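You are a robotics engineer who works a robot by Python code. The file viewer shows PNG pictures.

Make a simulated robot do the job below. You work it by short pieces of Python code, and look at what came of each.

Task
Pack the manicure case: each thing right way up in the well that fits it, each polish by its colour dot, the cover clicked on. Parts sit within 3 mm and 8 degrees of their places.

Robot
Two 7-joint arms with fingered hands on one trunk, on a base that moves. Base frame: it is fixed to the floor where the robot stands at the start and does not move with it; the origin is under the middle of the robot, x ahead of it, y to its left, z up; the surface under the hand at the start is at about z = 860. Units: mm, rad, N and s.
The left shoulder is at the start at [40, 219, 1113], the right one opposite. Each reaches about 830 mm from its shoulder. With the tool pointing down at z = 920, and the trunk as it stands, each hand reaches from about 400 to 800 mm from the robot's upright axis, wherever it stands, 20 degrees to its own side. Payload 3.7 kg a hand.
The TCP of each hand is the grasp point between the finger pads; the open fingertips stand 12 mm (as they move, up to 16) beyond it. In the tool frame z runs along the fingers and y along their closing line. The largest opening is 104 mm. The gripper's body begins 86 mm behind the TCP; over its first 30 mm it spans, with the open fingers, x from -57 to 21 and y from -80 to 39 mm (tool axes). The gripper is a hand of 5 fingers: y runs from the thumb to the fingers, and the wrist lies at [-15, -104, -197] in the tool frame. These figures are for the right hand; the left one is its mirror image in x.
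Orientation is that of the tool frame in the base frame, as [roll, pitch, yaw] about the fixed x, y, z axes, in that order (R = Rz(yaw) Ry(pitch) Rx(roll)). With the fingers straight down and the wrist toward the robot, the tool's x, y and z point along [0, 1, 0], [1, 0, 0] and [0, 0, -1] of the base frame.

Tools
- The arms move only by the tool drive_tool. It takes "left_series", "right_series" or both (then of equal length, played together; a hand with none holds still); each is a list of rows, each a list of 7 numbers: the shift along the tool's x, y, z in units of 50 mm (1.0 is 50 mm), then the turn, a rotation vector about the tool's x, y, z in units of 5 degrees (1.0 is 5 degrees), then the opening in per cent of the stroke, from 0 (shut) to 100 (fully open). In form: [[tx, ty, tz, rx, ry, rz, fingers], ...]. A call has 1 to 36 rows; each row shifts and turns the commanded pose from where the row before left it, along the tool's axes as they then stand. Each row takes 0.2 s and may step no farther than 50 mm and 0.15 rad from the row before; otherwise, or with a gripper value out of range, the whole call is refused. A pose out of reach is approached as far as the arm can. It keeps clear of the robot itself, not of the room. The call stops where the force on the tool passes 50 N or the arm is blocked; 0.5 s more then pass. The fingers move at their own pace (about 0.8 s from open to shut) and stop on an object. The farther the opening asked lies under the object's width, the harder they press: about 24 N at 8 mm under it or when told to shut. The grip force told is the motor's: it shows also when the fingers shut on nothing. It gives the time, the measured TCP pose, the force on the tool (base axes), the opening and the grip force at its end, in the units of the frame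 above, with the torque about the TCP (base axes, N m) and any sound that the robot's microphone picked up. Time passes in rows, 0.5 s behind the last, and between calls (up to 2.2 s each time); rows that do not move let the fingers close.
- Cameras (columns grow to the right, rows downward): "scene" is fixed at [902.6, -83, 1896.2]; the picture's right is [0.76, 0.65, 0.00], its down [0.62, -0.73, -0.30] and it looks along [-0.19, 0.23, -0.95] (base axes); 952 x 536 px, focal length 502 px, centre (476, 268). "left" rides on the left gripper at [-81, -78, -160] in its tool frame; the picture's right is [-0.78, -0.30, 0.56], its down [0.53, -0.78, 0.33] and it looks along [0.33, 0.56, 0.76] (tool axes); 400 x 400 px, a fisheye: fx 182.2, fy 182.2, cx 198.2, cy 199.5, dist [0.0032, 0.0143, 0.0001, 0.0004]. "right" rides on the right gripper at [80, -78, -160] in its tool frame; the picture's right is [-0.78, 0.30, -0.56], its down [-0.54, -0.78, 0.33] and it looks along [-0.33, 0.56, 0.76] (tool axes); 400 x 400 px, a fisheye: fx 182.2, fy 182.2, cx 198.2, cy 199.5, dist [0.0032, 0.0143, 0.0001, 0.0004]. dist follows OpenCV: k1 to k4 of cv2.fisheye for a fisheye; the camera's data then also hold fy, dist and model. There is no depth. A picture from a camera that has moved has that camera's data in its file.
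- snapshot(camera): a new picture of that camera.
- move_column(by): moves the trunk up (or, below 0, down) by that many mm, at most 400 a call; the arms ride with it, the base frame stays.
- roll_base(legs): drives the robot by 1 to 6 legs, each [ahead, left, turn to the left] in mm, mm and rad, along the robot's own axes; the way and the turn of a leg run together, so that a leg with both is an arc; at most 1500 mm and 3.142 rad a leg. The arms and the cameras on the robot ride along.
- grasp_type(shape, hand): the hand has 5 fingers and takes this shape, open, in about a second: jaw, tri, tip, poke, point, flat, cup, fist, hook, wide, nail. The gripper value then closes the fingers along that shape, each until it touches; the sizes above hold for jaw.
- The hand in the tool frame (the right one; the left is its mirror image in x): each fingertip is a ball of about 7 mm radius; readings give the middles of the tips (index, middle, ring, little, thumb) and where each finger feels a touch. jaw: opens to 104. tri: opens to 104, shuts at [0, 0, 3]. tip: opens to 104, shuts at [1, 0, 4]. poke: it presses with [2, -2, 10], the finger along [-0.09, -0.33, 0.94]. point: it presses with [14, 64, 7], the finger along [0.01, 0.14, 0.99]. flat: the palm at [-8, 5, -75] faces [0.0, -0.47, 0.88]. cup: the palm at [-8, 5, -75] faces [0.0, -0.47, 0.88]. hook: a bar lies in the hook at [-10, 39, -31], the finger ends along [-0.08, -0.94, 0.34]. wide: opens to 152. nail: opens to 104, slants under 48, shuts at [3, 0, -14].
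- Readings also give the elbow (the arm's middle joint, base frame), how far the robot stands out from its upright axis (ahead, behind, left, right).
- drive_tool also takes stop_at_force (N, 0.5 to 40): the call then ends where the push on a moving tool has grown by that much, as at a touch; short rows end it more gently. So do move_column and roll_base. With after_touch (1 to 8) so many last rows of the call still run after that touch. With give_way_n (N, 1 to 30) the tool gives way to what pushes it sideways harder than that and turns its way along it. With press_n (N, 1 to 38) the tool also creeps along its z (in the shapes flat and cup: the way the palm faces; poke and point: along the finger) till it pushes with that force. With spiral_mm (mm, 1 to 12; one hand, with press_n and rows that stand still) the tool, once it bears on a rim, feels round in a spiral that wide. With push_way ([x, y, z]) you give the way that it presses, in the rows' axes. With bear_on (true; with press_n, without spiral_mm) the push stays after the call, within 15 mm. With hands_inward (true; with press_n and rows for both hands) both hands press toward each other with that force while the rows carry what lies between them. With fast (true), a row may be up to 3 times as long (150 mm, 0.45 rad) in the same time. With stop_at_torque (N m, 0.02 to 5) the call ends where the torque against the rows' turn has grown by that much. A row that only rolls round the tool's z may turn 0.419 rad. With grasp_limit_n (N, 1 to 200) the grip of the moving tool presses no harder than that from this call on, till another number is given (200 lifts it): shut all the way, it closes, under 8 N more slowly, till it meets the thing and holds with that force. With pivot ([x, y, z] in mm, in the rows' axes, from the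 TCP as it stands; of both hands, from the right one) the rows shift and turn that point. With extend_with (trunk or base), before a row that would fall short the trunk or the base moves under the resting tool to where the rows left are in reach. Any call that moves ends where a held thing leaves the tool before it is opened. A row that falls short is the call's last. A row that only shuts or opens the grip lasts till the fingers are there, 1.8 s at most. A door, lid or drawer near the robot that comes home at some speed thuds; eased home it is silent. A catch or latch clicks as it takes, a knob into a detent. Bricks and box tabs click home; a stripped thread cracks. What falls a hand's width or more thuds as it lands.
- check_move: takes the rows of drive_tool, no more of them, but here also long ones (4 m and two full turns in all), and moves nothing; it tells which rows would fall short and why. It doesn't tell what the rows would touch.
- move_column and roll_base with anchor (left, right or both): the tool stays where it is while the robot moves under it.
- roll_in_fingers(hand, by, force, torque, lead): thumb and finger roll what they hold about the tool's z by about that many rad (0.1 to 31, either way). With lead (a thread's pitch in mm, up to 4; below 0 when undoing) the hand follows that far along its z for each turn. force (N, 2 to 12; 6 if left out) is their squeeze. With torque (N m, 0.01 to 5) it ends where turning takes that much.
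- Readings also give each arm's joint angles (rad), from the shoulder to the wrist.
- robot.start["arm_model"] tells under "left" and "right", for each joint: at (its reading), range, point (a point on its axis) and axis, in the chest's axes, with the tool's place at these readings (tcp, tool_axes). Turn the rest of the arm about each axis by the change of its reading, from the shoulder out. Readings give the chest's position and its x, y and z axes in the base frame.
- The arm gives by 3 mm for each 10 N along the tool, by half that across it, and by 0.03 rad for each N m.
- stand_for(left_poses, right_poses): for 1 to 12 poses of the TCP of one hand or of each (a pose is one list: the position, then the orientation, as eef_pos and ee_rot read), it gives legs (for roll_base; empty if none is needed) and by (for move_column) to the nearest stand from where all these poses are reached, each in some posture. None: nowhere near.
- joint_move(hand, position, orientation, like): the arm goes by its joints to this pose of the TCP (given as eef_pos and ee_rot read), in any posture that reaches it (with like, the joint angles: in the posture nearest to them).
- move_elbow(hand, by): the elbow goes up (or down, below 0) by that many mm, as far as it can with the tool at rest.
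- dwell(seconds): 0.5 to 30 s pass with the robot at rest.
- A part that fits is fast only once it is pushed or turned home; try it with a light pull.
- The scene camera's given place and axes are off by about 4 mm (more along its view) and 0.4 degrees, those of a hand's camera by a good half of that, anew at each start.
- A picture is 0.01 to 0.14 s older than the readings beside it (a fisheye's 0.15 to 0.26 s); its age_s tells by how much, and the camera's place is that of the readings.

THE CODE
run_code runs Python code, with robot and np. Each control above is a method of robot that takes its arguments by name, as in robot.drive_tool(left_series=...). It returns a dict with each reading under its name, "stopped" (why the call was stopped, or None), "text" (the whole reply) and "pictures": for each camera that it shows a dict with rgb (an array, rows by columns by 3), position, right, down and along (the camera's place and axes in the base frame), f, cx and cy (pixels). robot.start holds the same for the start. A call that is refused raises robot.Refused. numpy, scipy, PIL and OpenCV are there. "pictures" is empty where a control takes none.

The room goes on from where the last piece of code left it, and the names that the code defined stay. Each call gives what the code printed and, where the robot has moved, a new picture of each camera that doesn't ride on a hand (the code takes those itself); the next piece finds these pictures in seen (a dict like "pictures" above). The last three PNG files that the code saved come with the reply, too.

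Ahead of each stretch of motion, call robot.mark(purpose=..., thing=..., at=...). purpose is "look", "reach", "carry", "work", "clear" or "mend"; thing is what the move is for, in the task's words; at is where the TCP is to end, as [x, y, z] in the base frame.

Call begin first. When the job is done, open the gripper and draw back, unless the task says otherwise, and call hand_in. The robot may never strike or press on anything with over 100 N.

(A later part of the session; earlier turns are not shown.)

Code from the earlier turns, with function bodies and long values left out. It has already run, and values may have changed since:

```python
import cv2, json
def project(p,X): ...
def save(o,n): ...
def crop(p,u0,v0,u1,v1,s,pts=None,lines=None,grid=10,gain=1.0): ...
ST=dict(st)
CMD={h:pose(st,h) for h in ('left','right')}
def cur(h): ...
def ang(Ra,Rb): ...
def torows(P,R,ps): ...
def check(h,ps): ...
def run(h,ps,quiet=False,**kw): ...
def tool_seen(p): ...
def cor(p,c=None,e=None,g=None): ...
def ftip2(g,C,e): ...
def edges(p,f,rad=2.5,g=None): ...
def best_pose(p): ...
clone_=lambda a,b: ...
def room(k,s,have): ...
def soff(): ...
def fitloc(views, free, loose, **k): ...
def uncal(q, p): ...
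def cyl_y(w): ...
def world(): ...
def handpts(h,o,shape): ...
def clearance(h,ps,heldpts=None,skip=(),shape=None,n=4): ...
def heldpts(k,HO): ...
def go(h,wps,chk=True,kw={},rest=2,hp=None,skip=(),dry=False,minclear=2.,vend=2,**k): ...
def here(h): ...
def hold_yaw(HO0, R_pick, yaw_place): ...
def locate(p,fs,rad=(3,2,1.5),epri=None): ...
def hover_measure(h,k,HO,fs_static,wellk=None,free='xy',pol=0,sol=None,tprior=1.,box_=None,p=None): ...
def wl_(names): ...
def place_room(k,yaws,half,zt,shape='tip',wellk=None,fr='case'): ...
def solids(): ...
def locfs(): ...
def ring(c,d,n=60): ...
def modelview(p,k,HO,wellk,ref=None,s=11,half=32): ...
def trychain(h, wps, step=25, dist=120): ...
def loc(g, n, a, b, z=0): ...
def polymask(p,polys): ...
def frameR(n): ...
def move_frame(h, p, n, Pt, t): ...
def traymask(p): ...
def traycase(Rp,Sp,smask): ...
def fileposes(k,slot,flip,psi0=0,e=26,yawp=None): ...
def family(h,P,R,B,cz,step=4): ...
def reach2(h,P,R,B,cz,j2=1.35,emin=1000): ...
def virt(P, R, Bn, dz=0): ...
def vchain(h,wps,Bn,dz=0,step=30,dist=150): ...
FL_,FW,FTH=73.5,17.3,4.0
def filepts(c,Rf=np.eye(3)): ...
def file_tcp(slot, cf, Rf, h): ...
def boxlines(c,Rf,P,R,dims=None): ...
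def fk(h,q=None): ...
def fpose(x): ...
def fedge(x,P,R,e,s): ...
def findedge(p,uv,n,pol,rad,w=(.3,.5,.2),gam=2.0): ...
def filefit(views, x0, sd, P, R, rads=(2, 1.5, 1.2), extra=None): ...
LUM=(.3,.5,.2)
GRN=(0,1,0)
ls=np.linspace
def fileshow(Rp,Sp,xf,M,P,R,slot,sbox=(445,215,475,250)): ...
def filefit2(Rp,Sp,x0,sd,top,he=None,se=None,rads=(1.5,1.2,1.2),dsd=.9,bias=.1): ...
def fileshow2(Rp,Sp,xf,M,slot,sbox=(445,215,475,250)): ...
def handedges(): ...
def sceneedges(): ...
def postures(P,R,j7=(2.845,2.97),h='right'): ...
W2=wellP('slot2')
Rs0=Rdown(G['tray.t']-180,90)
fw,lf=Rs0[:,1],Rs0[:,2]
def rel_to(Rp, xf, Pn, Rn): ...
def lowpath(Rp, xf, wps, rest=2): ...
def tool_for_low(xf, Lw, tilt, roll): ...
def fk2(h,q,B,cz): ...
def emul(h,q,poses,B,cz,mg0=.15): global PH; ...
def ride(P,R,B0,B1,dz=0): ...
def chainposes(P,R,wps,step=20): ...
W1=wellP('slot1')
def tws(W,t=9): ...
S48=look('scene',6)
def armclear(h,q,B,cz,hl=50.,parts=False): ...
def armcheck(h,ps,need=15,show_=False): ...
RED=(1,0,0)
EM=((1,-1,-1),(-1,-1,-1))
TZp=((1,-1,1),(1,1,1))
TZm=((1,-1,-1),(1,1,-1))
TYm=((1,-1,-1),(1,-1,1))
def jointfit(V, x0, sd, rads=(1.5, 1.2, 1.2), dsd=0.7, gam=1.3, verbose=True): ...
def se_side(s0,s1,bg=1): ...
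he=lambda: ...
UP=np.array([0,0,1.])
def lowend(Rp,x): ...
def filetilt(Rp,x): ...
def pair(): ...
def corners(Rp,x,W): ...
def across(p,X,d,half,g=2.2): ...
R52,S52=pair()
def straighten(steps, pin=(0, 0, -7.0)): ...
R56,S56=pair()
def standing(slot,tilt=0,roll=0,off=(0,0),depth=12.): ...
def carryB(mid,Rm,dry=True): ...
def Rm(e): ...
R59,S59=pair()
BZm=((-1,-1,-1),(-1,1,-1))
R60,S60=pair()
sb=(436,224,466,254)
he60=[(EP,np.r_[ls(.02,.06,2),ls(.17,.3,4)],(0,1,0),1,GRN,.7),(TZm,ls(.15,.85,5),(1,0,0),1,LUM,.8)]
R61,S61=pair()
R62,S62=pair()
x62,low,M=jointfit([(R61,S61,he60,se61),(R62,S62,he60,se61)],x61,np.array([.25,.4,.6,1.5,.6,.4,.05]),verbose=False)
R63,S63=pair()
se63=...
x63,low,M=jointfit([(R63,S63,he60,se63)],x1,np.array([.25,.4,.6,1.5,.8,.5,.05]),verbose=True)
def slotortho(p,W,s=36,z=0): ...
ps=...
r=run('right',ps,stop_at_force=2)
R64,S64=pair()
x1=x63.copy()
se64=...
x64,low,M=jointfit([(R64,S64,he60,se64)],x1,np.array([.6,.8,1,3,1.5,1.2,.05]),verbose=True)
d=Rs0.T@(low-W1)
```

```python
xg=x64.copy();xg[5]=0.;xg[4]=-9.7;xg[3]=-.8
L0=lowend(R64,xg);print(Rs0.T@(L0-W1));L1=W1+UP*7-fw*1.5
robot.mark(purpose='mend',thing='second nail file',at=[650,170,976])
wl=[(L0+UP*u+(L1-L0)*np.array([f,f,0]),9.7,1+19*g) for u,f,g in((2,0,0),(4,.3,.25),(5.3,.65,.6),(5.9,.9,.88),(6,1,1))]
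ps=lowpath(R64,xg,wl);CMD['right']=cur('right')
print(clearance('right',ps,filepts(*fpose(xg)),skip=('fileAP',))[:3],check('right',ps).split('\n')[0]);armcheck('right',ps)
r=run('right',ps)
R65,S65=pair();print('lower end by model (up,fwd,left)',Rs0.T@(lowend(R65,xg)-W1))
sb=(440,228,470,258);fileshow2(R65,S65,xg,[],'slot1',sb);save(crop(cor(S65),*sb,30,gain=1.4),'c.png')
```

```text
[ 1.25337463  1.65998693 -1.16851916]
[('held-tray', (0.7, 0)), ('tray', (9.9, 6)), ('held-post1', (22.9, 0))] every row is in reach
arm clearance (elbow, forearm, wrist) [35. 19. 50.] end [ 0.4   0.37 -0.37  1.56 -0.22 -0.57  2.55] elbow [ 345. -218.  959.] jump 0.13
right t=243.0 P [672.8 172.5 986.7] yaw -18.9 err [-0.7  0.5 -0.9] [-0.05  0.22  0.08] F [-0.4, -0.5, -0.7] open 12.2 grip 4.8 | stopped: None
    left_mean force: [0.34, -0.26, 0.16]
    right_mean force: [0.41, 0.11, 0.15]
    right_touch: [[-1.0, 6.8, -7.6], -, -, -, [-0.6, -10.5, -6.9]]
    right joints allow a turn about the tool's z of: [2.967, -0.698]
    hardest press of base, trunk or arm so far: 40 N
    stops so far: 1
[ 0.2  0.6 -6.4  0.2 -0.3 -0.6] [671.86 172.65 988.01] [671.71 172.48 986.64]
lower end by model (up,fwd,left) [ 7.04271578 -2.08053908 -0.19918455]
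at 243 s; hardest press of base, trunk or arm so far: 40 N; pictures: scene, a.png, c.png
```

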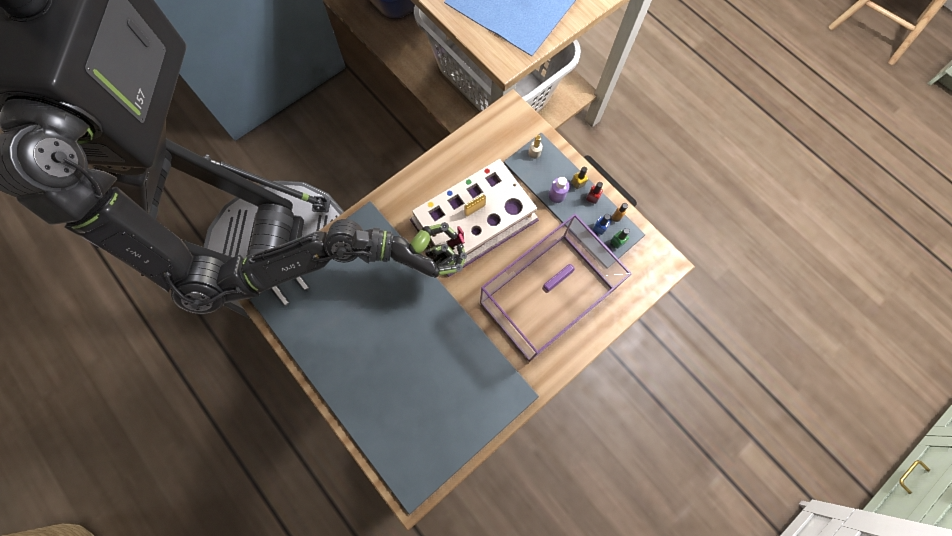

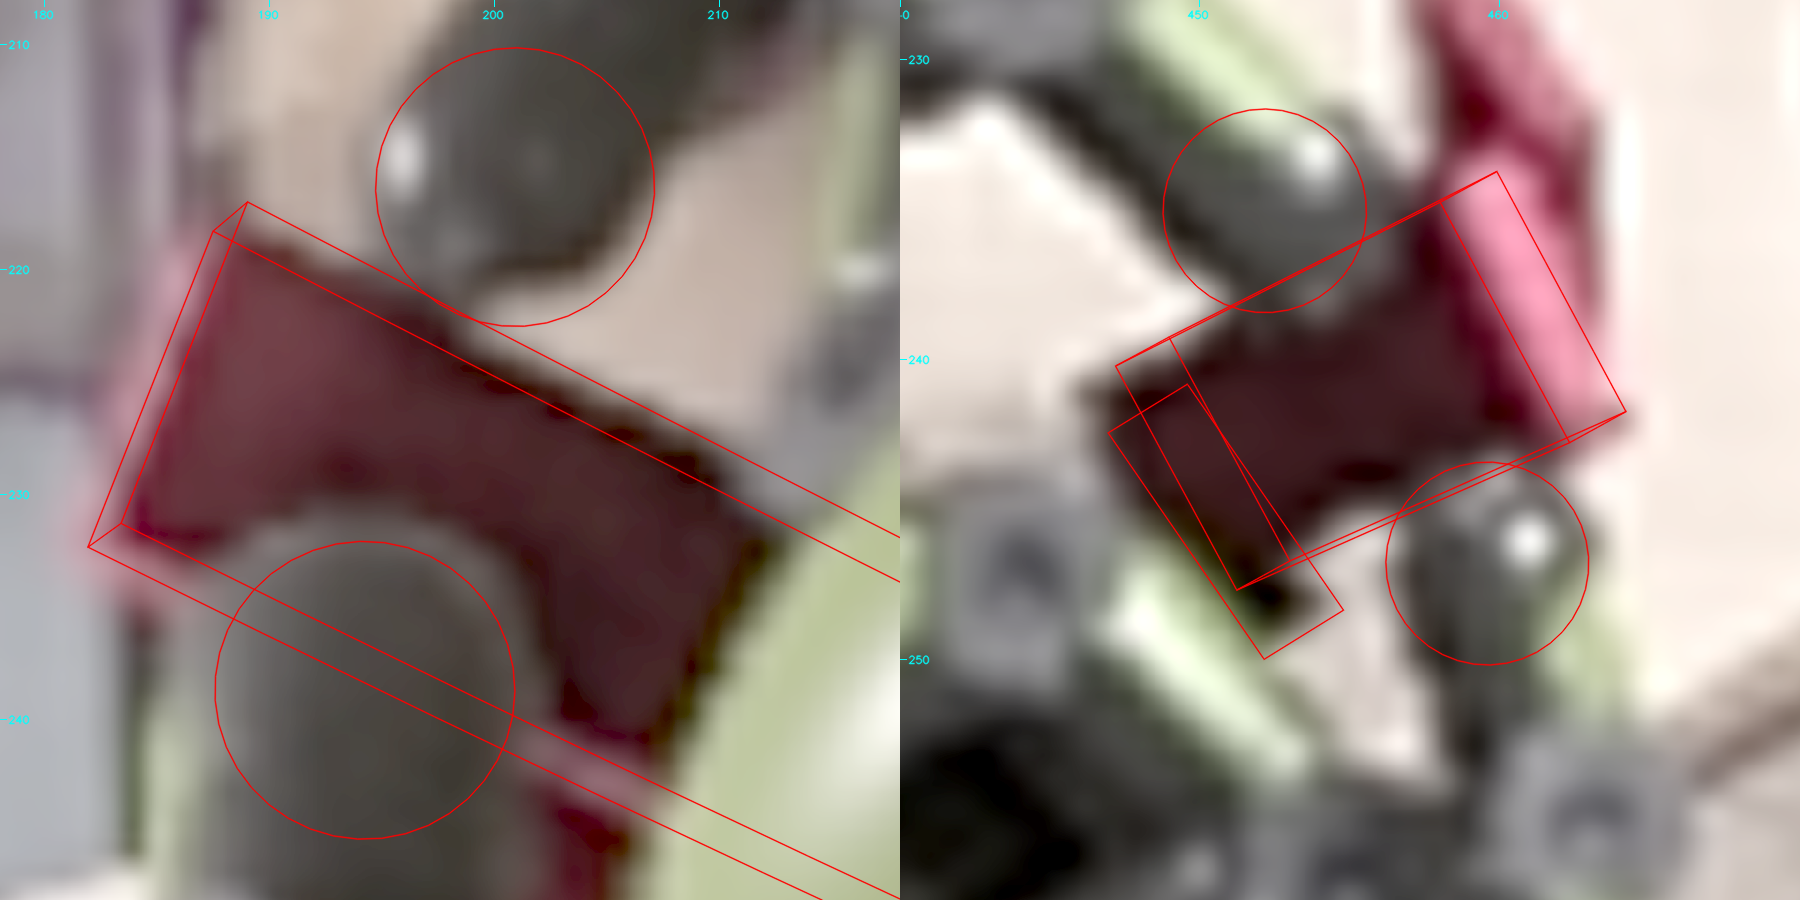

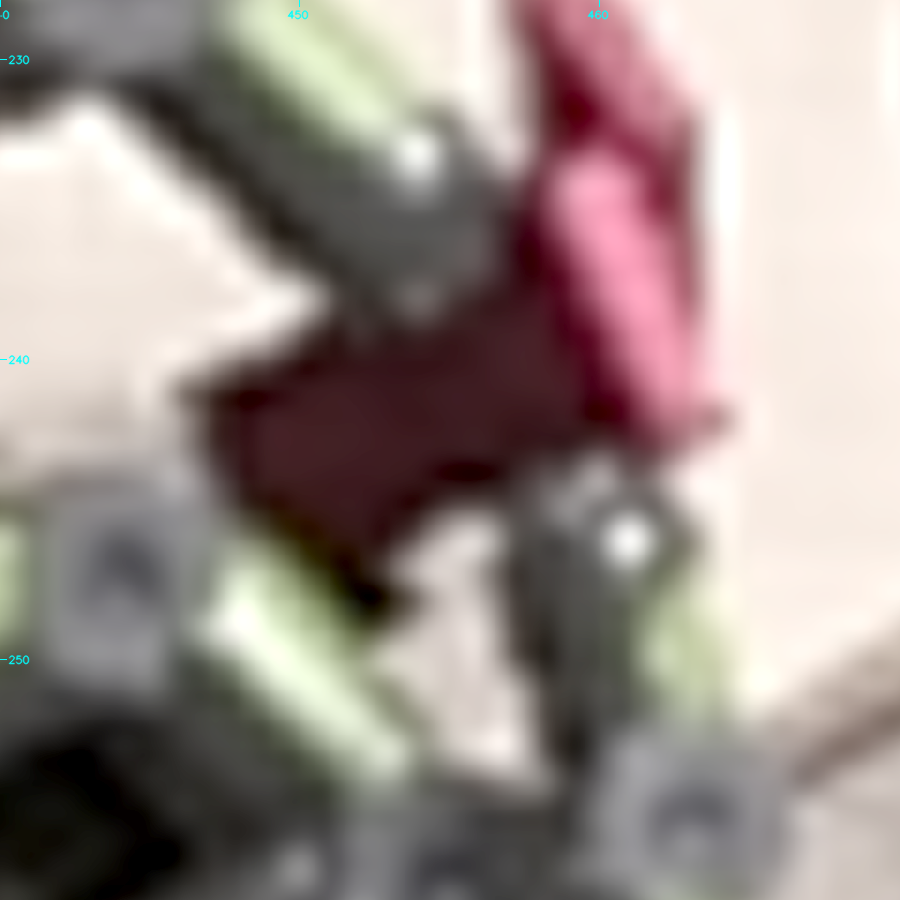

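```python
se65=[(EM,ls(.7,.9,4),(0,-1,0),1,GRN,.25),(((1,1,1),(-1,1,1)),ls(.6,.78,3),(0,1,0),1,GRN,.3),(BZm,[.13,.22,.31],(0,0,-1),1,GRN,.25),(TZm,ls(.2,.85,5),(0,0,1),1,RED,.3),(TZp,ls(.2,.7,4),(0,0,1),-1,LUM,.5),(TYm,[.5],(0,-1,0),-1,LUM,.6)]
x1=xg.copy();x1[4]=-12.3;x1[5]=-.5;x1[7:]=0
x65,low,M=jointfit([(R65,S65,he60,se65)],x1,np.array([.6,1,1,2.5,4,2,.05]),rads=(1.6,1.3,1.1));print('lower end (up,fwd,left)',Rs0.T@(low-W1),filetilt(R65,x65));print(corners(R65,x65,W1))
fileshow2(R65,S65,x65,M,'slot1',sb);save(np.hstack([slotortho(p,W1) for p in(S48,S65)]),'b.png')
```

```text
x [-1.580e+00 -6.250e+00  1.195e+01 -2.340e+00 -1.347e+01 -3.500e-01
  4.350e+00 -1.100e-01 -1.000e-02] sd [0.4  0.6  0.52 2.29 0.49 0.79 0.05 0.1  0.26] shifts [-0.1 -0.1  0. ] 
lower end [644.54 159.59 932.35] sd (up,fwd,left) [0.84 0.43 0.49]
   0 right ((1, 1, -1), (-1, 1, -1)) [-0.04 -0.06  0.55  0.15 -0.03 -0.28]
   0 right ((1, -1, -1), (1, 1, -1)) [-0.25  0.11  0.06 -0.05 -0.08]
   0 scene ((1, -1, -1), (-1, -1, -1)) [ 0.11  0.03 -0.02 -0.03]
   0 scene ((1, 1, 1), (-1, 1, 1)) [ 0.09  0.13 -0.1 ]
   0 scene ((-1, -1, -1), (-1, 1, -1)) [ 0.13  0.02 -0.17]
   0 scene ((1, -1, -1), (1, 1, -1)) [-0.11 -0.07 -0.04  0.1   0.06]
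   0 scene ((1, -1, 1), (1, 1, 1)) [-0.27 -0.08  0.15  0.59]
   0 scene ((1, -1, -1), (1, -1, 1)) [-0.08]
lower end (up,fwd,left) [ 8.09297769 -2.25223746 -4.42793053] (np.float64(13.931382795891027), np.float64(19.679565578253122), np.float64(-4.5727263999186))
[[ 11.4 -10.4  -5.8]
 [ 10.4 -10.4  -1.7]
 [  5.8   5.9  -7.2]
 [  4.8   5.9  -3.1]]
at 243 s; hardest press of base, trunk or arm so far: 40 N; pictures: a.png, b.png
```

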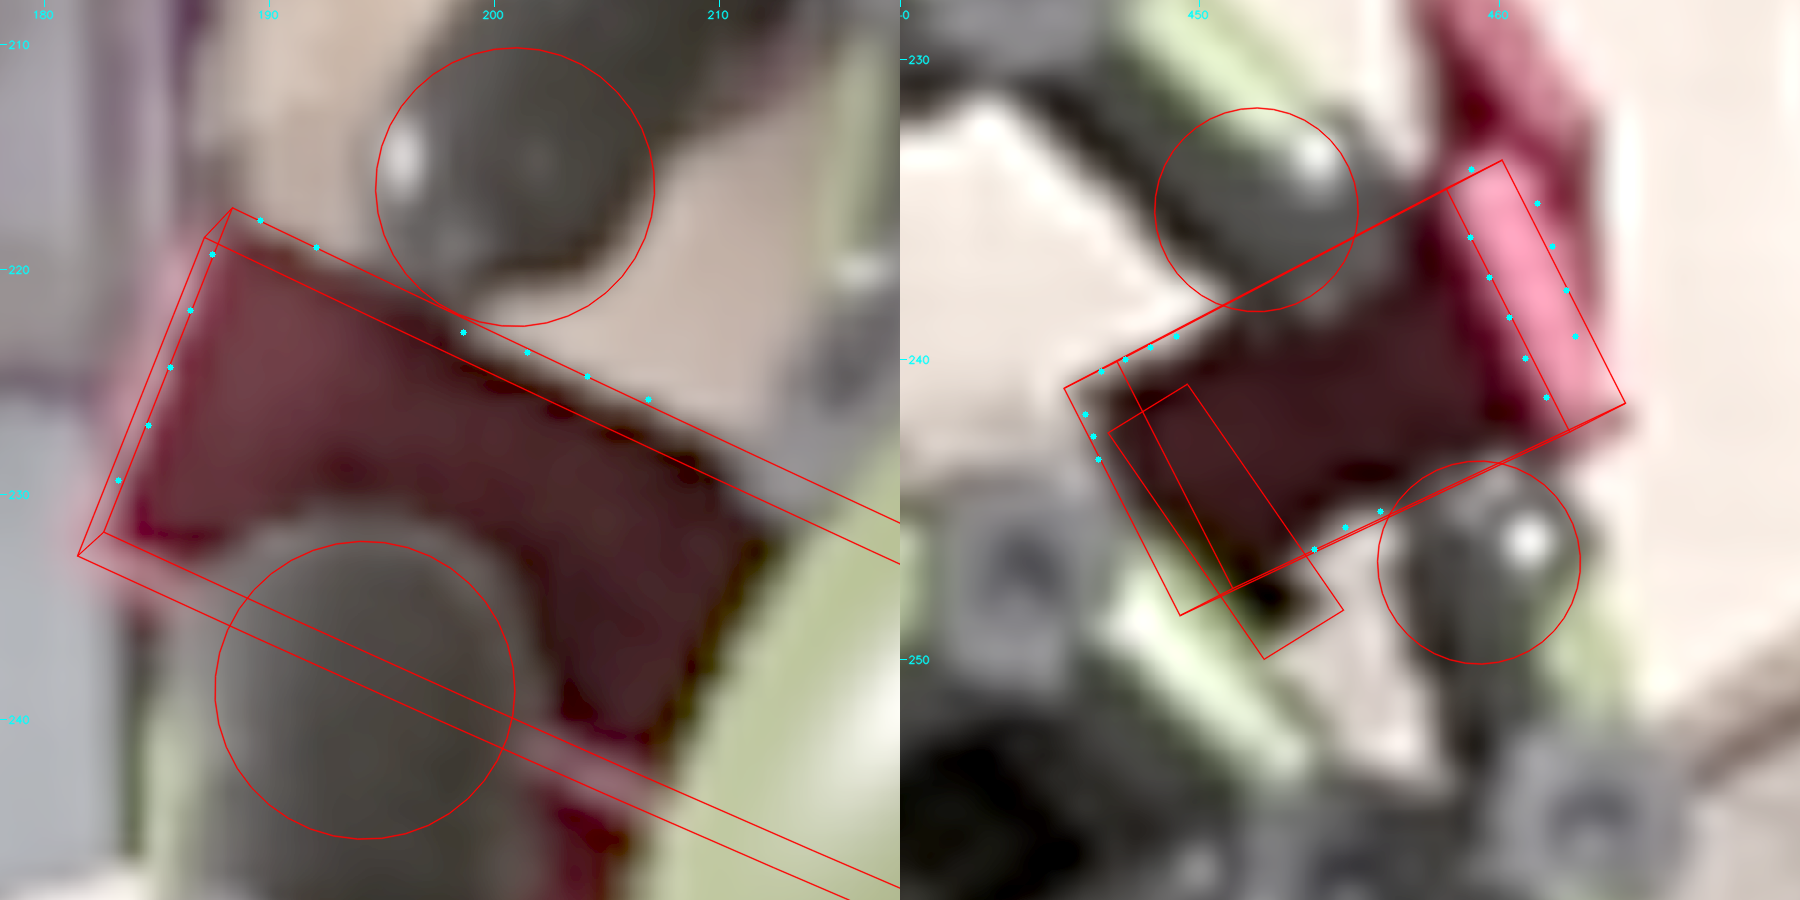

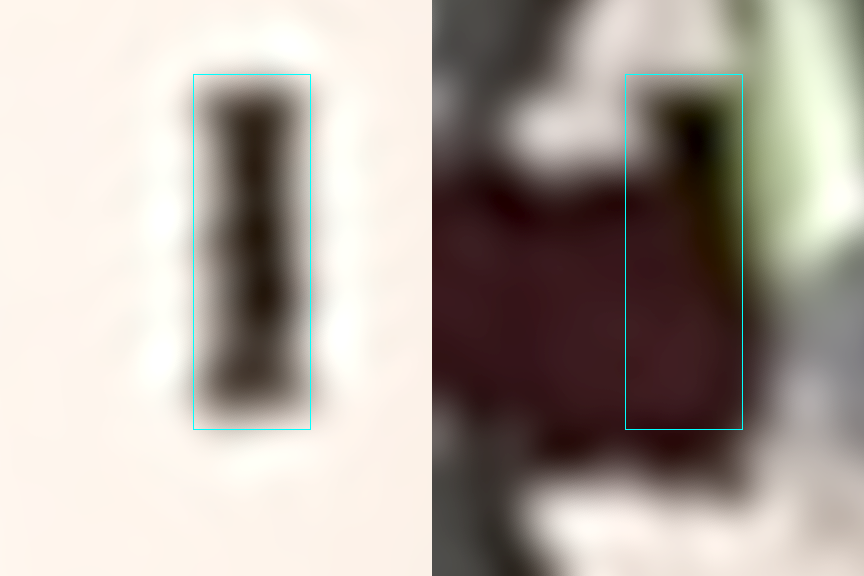

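```python
def tool_for_corner(x,C,tilt,roll):
    # the low (forward) corner's mid-thickness point at C
    P,R=tool_for_low(x,np.zeros(3),tilt,roll);Rf=R@fpose(x)[1];return P+np.array(C)-Rf[:,1]*FW/2,R
def cornerpath(Rp,x,wps,rest=2):
    ps=[(*rel_to(Rp,x,*tool_for_corner(x,C,t,ro)),0) for C,t,ro in wps];return ps+[ps[-1]]*rest
def lowcorner(Rp,x): return lowend(Rp,x)+tool_seen(Rp)[1]@fpose(x)[1][:,1]*FW/2
C0=lowcorner(R65,x65);C1=W1+UP*2.8+fw*6.8-lf*.5
ps=cornerpath(R65,x65,[(C0+(C1-C0)*np.array([f,f,g]),13.9-3.4*f,20.3-1.3*f) for f,g in((.4,.2),(.8,.6),(1,1))]);CMD['right']=cur('right')
print(np.round(torows(*CMD['right'],ps),2)[0],clearance('right',ps,filepts(*fpose(x65)))[:4],check('right',ps).split('\n')[0]);armcheck('right',ps)
r=run('right',ps)
R66,S66=pair()
x1=x65.copy();x1[7:]=0
x66,low,M=jointfit([(R66,S66,he60,se65)],x1,np.array([.3,.5,.5,1.5,3,.6,.05]),rads=(1.3,1.1,1.1));print('corner (up,fwd,left)',Rs0.T@(lowcorner(R66,x66)-W1),filetilt(R66,x66));print(corners(R66,x66,W1))
fileshow2(R66,S66,x66,M,'slot1',sb);save(np.hstack([slotortho(p,W1) for p in(S48,S66)]),'b.png')
```

```text
[0.   0.01 0.01 0.07 0.26 0.03 0.  ] [('fileAP', (-1.6, 2)), ('held-tray', (1.1, 4)), ('tray', (3.7, 2)), ('held-fileAP', (9.5, 4))] every row is in reach
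arm clearance (elbow, forearm, wrist) [36. 28. 73.] end [ 0.38  0.32 -0.33  1.52 -0.29 -0.48  2.58] elbow [ 334. -211.  952.] jump 0.04
right t=244.1 P [673.6 173.  987.2] yaw -17.4 err [ 0.3 -0.5  1.7] [ 0.16 -0.27  0.14] F [-0.7, -0.1, 0.4] open 12.2 grip 4.5 | stopped: None
    left_mean force: [0.11, -0.11, 0.12]
    right_mean force: [-0.06, 0.22, -0.41]
    right_touch: [[-1.5, 7.4, -7.9], -, -, -, [-1.1, -10.8, -6.7]]
    right joints allow a turn about the tool's z of: [2.793, -0.524]
    hardest press of base, trunk or arm so far: 40 N
    stops so far: 1
[-1.4  3.5 -2.2  0.1 -0.2  2.5] [673.17 172.8  987.53] [672.51 172.98 987.14]
x [-1.600e+00 -6.310e+00  1.193e+01 -2.730e+00 -1.501e+01 -3.400e-01
  4.350e+00 -9.000e-02 -1.000e-02] sd [0.25 0.39 0.36 1.4  0.47 0.48 0.05 0.1  0.22] shifts [-0.1 -0.1 -0. ] 
lower end [646.8  161.32 930.81] sd (up,fwd,left) [0.75 0.37 0.48]
   0 right ((1, 1, -1), (-1, 1, -1)) [-0.16 -0.17  0.2   0.23  0.14 -0.16]
   0 right ((1, -1, -1), (1, 1, -1)) [ 0.1   0.19  0.03 -0.02 -0.4 ]
   0 scene ((1, -1, -1), (-1, -1, -1)) [ 0.06  0.07  0.06 -0.13]
   0 scene ((1, 1, 1), (-1, 1, 1)) [ 0.32 -0.01 -0.1 ]
   0 scene ((-1, -1, -1), (-1, 1, -1)) [ 0.24 -0.07 -0.15]
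   0 scene ((1, -1, -1), (1, 1, -1)) [-0.15 -0.06  0.    0.03  0.14]
   0 scene ((1, -1, 1), (1, 1, 1)) [-0.15  0.07  0.27]
   0 scene ((1, -1, -1), (1, -1, 1)) [-0.03]
corner (up,fwd,left) [ 3.76714831  7.59969603 -2.71093247] (np.float64(11.911491360214294), np.float64(19.18929562004739), np.float64(-3.814751601351951))
[[ 9.8 -8.7 -3.6]
 [ 8.9 -8.7  0.5]
 [ 4.2  7.6 -4.8]
 [ 3.3  7.6 -0.7]]
at 244 s; hardest press of base, trunk or arm so far: 40 N; pictures: scene, a.png, b.png
```

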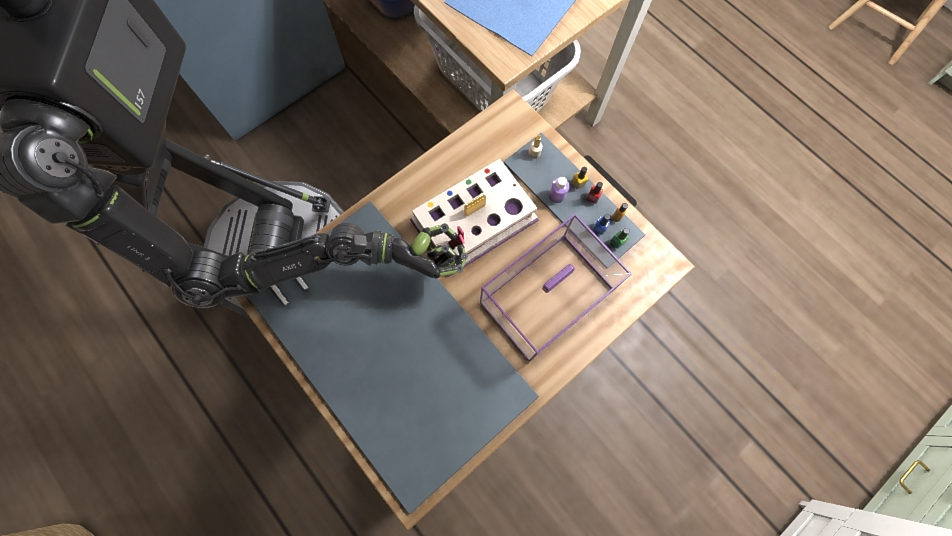

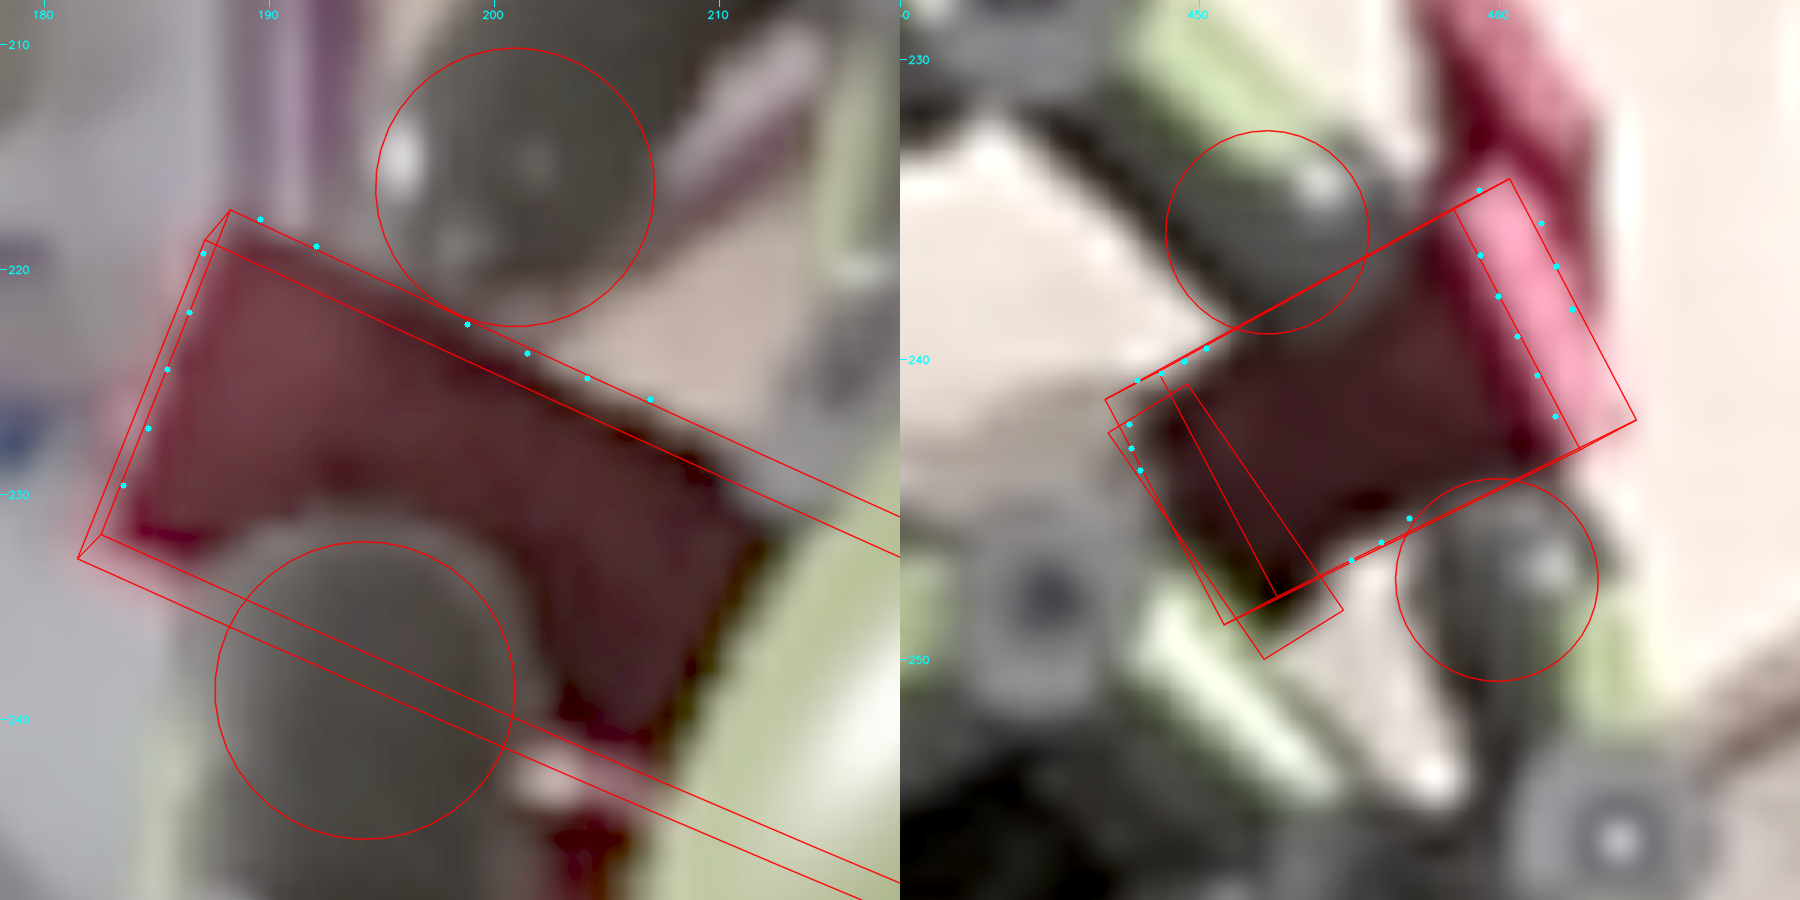

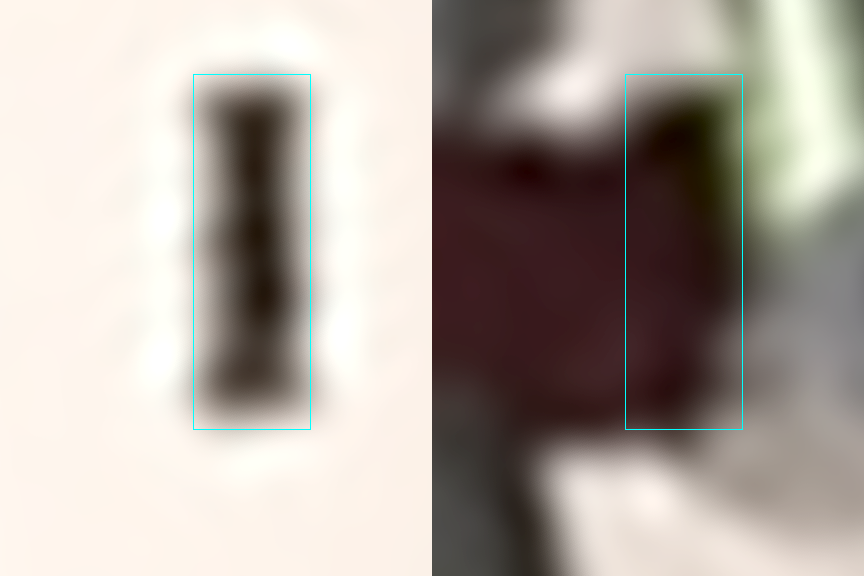

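```python
import inspect
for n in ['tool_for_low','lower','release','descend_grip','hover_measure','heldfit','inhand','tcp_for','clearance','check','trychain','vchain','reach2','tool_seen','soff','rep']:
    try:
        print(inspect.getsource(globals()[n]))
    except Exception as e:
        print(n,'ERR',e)
R67,S67=pair()
x67,L67,M67=jointfit([(R67,S67,he60,se65)],x66,[.5,.5,.5,1,5,1.5,.1])
print(filetilt(R67,x67),((lowcorner(R67,x67)-W1)@Rs0).round(1));print(corners(R67,x67,W1))
fileshow2(R67,S67,x67,M67,'slot1',(440,220,480,260))
save(slotortho(S67,W1),'b.png')
```

```text
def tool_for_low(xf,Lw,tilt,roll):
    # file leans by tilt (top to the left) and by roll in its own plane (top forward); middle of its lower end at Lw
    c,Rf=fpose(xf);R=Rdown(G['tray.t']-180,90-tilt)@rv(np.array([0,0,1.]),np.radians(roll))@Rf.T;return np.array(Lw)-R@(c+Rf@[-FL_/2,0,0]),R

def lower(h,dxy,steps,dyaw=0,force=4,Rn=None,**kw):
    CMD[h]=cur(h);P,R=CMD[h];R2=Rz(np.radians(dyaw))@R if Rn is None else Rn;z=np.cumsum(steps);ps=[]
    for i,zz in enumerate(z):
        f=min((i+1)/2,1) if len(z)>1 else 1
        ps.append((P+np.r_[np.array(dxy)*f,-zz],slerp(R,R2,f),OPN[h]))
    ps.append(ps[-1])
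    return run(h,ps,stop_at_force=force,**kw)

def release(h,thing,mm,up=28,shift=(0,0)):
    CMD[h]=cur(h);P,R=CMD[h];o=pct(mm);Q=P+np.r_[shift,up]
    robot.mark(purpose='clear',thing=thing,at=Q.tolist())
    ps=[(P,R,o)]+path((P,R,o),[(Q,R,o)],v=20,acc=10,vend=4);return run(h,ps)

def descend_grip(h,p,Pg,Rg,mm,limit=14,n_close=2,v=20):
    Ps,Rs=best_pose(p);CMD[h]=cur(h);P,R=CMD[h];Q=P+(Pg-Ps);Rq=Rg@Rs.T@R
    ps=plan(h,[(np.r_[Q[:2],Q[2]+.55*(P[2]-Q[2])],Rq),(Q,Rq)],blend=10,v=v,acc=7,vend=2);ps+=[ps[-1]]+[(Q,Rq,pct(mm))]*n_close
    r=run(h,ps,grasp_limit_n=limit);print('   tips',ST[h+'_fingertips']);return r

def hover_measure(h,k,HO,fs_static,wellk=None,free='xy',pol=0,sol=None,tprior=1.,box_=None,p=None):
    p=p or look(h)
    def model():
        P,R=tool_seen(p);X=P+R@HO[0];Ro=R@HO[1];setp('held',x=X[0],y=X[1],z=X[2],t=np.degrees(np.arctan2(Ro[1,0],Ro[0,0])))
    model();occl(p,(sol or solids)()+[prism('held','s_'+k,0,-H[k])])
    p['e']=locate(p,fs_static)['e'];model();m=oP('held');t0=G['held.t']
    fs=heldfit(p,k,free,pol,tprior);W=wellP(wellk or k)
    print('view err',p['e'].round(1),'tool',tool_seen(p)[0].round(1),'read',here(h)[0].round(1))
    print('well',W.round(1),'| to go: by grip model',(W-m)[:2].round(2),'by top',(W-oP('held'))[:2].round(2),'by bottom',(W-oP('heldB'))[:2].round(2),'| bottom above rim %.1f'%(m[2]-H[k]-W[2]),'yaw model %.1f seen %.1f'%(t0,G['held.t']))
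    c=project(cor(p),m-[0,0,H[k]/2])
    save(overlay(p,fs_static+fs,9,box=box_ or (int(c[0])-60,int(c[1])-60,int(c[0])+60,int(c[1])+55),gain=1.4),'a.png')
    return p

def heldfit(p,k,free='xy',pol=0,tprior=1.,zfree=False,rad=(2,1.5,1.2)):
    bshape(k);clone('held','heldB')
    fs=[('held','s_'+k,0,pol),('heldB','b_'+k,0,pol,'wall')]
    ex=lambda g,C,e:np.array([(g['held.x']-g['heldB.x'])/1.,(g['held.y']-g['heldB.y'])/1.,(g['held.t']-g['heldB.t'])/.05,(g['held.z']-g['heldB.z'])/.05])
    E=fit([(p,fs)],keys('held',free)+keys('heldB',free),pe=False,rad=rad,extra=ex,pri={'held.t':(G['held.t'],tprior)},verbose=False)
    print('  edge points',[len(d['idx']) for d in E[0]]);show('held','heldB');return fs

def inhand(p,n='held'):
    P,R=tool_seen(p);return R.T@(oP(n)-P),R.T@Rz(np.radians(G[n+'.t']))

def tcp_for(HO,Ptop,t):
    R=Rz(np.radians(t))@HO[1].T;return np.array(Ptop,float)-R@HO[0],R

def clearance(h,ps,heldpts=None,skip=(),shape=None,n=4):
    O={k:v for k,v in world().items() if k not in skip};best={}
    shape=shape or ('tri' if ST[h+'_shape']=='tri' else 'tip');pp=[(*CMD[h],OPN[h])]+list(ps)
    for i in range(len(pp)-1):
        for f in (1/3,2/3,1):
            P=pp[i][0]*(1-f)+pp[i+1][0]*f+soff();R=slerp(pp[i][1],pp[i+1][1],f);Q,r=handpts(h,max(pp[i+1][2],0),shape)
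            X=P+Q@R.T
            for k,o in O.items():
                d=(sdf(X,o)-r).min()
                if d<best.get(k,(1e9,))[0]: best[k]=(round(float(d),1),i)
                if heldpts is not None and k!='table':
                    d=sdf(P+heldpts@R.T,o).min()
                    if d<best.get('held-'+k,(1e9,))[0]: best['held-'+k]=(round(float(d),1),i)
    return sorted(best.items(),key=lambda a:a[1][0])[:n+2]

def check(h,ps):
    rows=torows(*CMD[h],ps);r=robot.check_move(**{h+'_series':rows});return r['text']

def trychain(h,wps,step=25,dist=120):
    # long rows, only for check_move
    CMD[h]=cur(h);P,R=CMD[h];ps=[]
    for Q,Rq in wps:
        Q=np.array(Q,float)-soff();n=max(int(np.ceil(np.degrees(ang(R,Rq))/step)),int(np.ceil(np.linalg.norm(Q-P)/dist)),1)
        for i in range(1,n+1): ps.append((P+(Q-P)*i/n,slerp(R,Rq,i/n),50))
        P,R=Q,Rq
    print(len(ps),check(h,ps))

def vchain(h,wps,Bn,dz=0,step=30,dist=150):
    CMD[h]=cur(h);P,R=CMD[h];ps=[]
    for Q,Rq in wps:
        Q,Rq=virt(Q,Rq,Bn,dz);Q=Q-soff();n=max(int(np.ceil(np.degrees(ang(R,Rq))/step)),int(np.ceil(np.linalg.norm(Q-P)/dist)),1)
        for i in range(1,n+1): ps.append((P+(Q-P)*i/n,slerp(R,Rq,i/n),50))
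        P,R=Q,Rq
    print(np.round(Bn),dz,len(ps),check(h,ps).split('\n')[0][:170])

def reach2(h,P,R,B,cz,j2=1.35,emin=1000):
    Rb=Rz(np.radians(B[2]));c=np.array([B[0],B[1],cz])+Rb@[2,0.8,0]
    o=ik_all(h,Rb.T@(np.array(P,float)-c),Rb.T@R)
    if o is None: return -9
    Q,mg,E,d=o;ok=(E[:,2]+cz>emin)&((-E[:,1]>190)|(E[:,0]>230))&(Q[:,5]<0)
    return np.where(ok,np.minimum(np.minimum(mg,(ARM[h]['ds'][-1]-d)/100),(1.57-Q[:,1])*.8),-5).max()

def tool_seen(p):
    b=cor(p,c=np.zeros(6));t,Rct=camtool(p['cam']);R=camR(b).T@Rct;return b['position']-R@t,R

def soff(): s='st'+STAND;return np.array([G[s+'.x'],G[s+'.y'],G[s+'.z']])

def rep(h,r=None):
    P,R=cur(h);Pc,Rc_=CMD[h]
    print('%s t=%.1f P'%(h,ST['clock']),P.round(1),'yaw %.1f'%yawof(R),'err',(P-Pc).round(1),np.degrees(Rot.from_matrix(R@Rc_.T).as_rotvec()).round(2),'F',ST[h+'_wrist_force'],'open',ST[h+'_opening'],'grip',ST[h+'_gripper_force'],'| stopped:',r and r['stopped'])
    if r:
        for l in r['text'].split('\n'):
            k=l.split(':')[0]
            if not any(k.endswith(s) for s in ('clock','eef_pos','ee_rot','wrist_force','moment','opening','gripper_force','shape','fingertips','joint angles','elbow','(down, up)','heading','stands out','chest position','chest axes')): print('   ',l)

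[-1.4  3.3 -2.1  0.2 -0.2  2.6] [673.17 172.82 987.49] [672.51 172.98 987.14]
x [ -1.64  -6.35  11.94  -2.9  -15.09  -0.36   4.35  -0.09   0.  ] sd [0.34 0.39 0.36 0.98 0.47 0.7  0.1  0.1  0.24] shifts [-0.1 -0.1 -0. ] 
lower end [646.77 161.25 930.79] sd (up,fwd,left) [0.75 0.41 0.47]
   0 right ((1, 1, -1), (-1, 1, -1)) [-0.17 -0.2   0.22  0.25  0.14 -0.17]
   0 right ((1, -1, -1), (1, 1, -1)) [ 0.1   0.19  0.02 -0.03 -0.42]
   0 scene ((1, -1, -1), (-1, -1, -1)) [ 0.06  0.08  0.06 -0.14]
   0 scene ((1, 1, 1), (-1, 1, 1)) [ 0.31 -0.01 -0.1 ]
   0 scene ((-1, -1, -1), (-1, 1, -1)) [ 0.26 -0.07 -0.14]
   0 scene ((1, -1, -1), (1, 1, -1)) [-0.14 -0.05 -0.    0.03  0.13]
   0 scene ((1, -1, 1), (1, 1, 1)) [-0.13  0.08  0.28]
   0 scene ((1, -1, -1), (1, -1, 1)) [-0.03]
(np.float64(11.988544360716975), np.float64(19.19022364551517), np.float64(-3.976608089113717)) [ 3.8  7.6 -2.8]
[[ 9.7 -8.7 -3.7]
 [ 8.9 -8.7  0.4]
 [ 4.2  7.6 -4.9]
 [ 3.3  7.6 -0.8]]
at 244 s; hardest press of base, trunk or arm so far: 40 N; pictures: a.png, b.png
```

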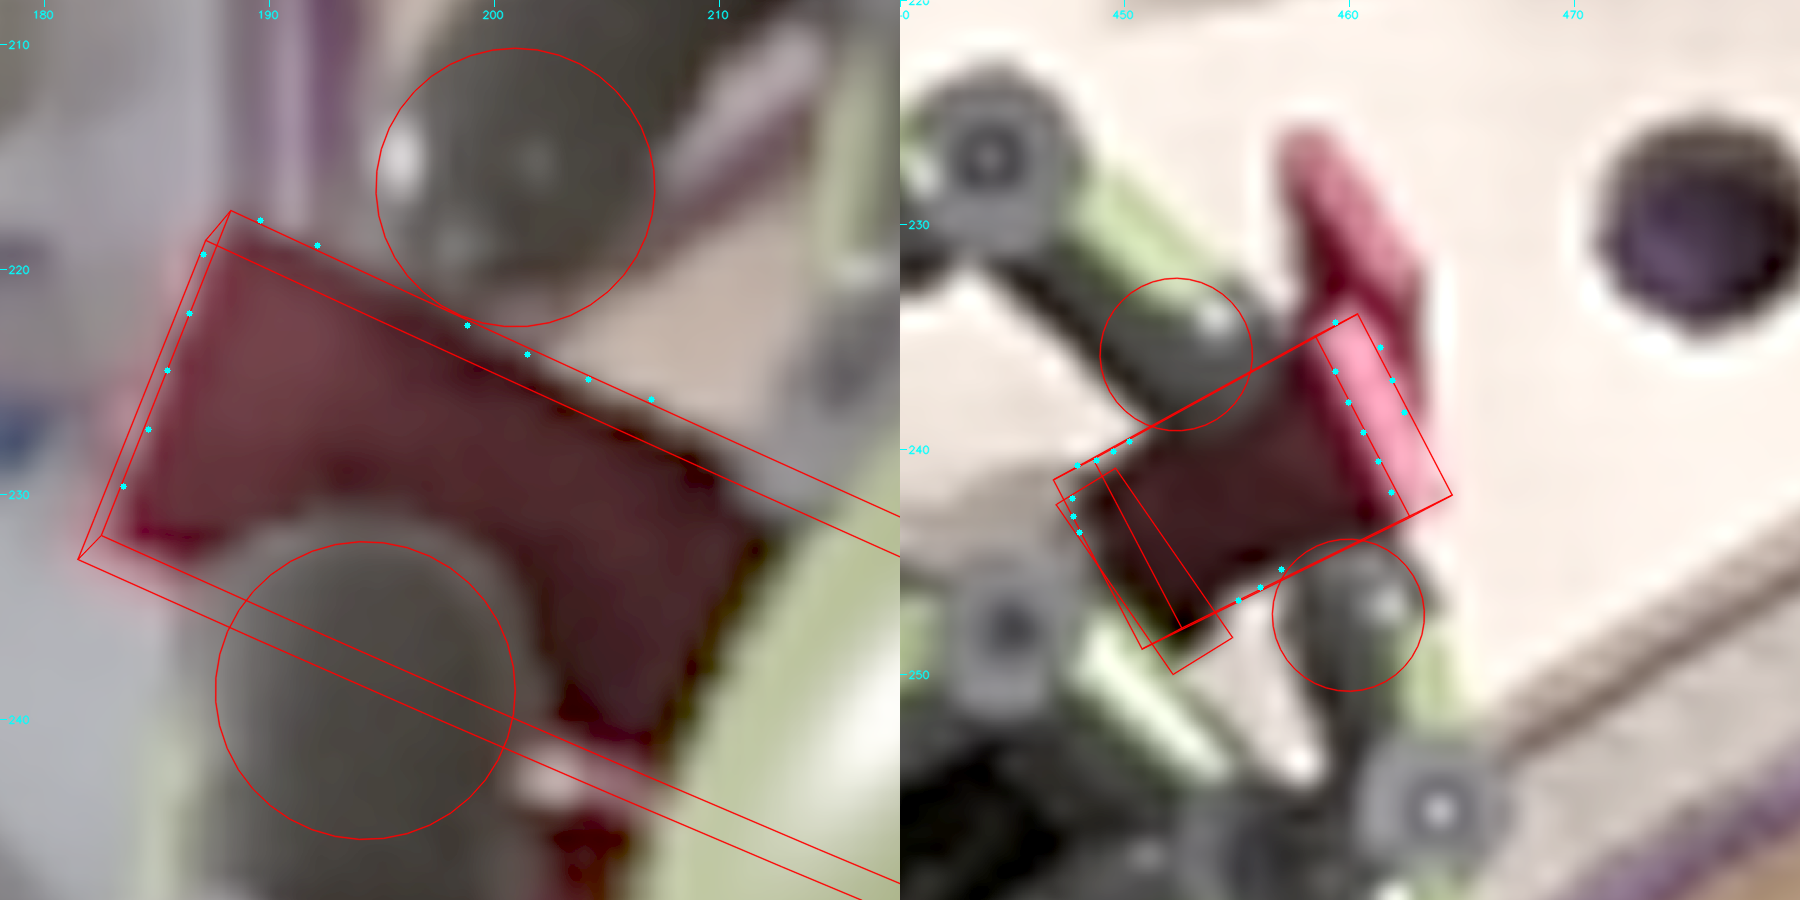

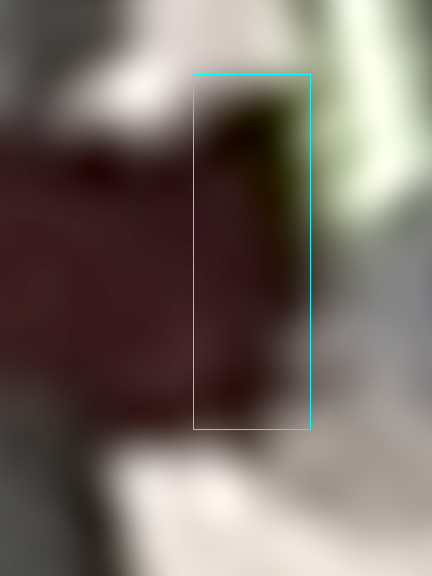

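```python
CMD['right']=cur('right')
ti,ro,_=filetilt(R67,x67)
C=W1+Rs0@[2.6,7.2,-0.9]
ps=cornerpath(R67,x67,[(C,ti,ro)])
print((ps[0][0]-CMD['right'][0])@Rs0, np.degrees(ang(ps[0][1],CMD['right'][1])))
armcheck('right',ps,need=10);print(clearance('right',ps,None,('fileB',)))
# later poses, only checked
for d,t,r_ in [(-3,12,19),(-5,11,12),(-7,10,6),(-10,8,3),(-11,4,2)]:
    q=cornerpath(R67,x67,[(W1+Rs0@[d,8,-0.9],t,r_)],rest=0)
    try:
        print(d,t,r_,end=' ');armcheck('right',q,need=-99);print('     ',clearance('right',q,None,('fileB',))[:3])
    except Exception as e: print(e)
print(list(world().keys()))
```

```text
[-1.15029932 -0.39742959  1.90143822] 0.06277928300601168
arm clearance (elbow, forearm, wrist) [40. 28. 72.] end [ 0.38  0.32 -0.32  1.51 -0.29 -0.47  2.57] elbow [ 333. -209.  951.] jump 0.00
[('fileAP', (-2.3, 0)), ('tray', (3.4, 0)), ('post1', (23.3, 2)), ('post7', (39.0, 0)), ('case', (45.8, 2)), ('brushP', (46.3, 2))]
-3 12 19 arm clearance (elbow, forearm, wrist) [41. 26. 66.] end [ 0.37  0.31 -0.31  1.5  -0.3  -0.45  2.57] elbow [ 331. -207.  950.] jump 0.02
      [('fileAP', (-2.7, 0)), ('tray', (-1.7, 0)), ('post1', (18.1, 0))]
-5 11 12 arm clearance (elbow, forearm, wrist) [38. 18. 48.] end [ 0.34  0.26 -0.26  1.47 -0.44 -0.32  2.55] elbow [ 316. -202.  942.] jump 0.16
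      [('fileAP', (-5.9, 0)), ('tray', (-2.1, 0)), ('post1', (17.7, 0))]
-7 10 6 arm clearance (elbow, forearm, wrist) [43. 12. 33.] end [ 0.3   0.19 -0.18  1.44 -0.52 -0.18  2.46] elbow [ 298. -189.  934.] jump 0.29
      [('fileAP', (-4.9, 0)), ('tray', (-2.7, 0)), ('post1', (17.0, 0))]
-10 8 3 arm clearance (elbow, forearm, wrist) [36.  3. 20.] end [ 0.29  0.12 -0.09  1.4  -0.49 -0.05  2.32] elbow [ 282. -175.  930.] jump 0.42
      [('tray', (-4.9, 0)), ('fileAP', (-4.1, 0)), ('post1', (14.1, 0))]
-11 4 2 arm clearance (elbow, forearm, wrist) [40. -4.  6.] end [ 0.28  0.05 -0.    1.36 -0.51  0.09  2.28] elbow [ 269. -161.  927.] jump 0.55
      [('tray', (-4.9, 0)), ('fileAP', (-2.6, 0)), ('table', (6.7, 0))]
['pumiceP', 'creamP', 'bufferP', 'waxP', 'tipsP', 'gold1P', 'brushP', 'gold2P', 'padsP', 'case', 'post0', 'post1', 'post2', 'post3', 'post4', 'post5', 'post6', 'post7', 'tray', 'thandle', 'cover', 'chandle', 'greencap', 'greenbody', 'bluecap', 'bluebody', 'oilcap', 'oilbody', 'removercap', 'removerbody', 'basecap', 'basebody', 'redcap', 'redbody', 'yellowcap', 'yellowbody', 'table', 'fileAP']
at 244 s; hardest press of base, trunk or arm so far: 40 N; pictures: none, as the robot has not moved
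```

```python
r=run('right',ps,stop_at_force=1.5)
R68,S68=pair()
x68,L68,M68=jointfit([(R68,S68,he60,se65)],x67,[.5,.5,.5,1,5,1.5,.1])
print(filetilt(R68,x68),((lowcorner(R68,x68)-W1)@Rs0).round(1));print(corners(R68,x68,W1))
P,R=tool_seen(R68);print('tips (up,fwd,left)',((P+np.array(ST['right_fingertips'])@R.T-W1)@Rs0).round(1))
fileshow2(R68,S68,x68,M68,'slot1',(440,220,480,260))
save(np.hstack([slotortho(S67,W1),slotortho(S68,W1)]),'b.png')
```

```text
right t=244.9 P [674.1 174.4 984.8] yaw -17.4 err [ 0.3 -0.5 -1.2] [ 0.01  0.1  -0.05] F [-0.6, -0.5, 0.5] open 12.2 grip 4.8 | stopped: None
    left_mean force: [0.12, -0.34, 0.12]
    right_mean force: [0.05, -0.22, 0.13]
    right_touch: [[-0.8, 7.6, -8.2], -, -, -, [-1.5, -11.5, -6.2]]
    right joints allow a turn about the tool's z of: [2.793, -0.524]
    hardest press of base, trunk or arm so far: 40 N
    stops so far: 1
[-2.3  3.6 -0.9  0.5  0.3 -0.7] [673.12 174.88 985.9 ] [673.01 174.38 984.74]
x [ -1.74  -6.51  11.91  -2.94 -16.47  -0.91   4.34  -0.13  -0.  ] sd [0.35 0.42 0.37 0.96 0.53 0.74 0.1  0.1  0.24] shifts [-0.2 -0.4 -0. ] 
lower end [646.54 161.4  929.31] sd (up,fwd,left) [0.76 0.42 0.55]
   0 right ((1, 1, -1), (-1, 1, -1)) [-0.24 -0.32  0.21  0.33  0.14 -0.01]
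   0 right ((1, -1, -1), (1, 1, -1)) [-0.03  0.17  0.11 -0.03 -0.39]
   0 scene ((1, -1, -1), (-1, -1, -1)) [ 0.03 -0.09 -0.    0.16]
   0 scene ((1, 1, 1), (-1, 1, 1)) [ 0.28 -0.04 -0.05]
   0 scene ((-1, -1, -1), (-1, 1, -1)) [ 0.58 -0.17 -0.14]
   0 scene ((1, -1, -1), (1, 1, -1)) [-0.11 -0.03  0.03  0.05  0.06]
   0 scene ((1, -1, 1), (1, 1, 1)) [0.07 0.21]
   0 scene ((1, -1, -1), (1, -1, 1)) [-0.11]
(np.float64(13.409087513585998), np.float64(18.64420191694636), np.float64(-3.913589335080216)) [ 2.4  7.3 -2.7]
[[ 8.2 -9.  -3.6]
 [ 7.3 -9.1  0.5]
 [ 2.8  7.4 -4.8]
 [ 1.9  7.3 -0.7]]
tips (up,fwd,left) [[ 59.4  32.2   4.4]
 [ 51.7  13.4 -37.8]
 [ 36.1   5.9 -43.8]
 [ 24.3   0.5 -47.8]
 [ 67.6   6.9   3.6]]
at 245 s; hardest press of base, trunk or arm so far: 40 N; pictures: scene, a.png, b.png
```

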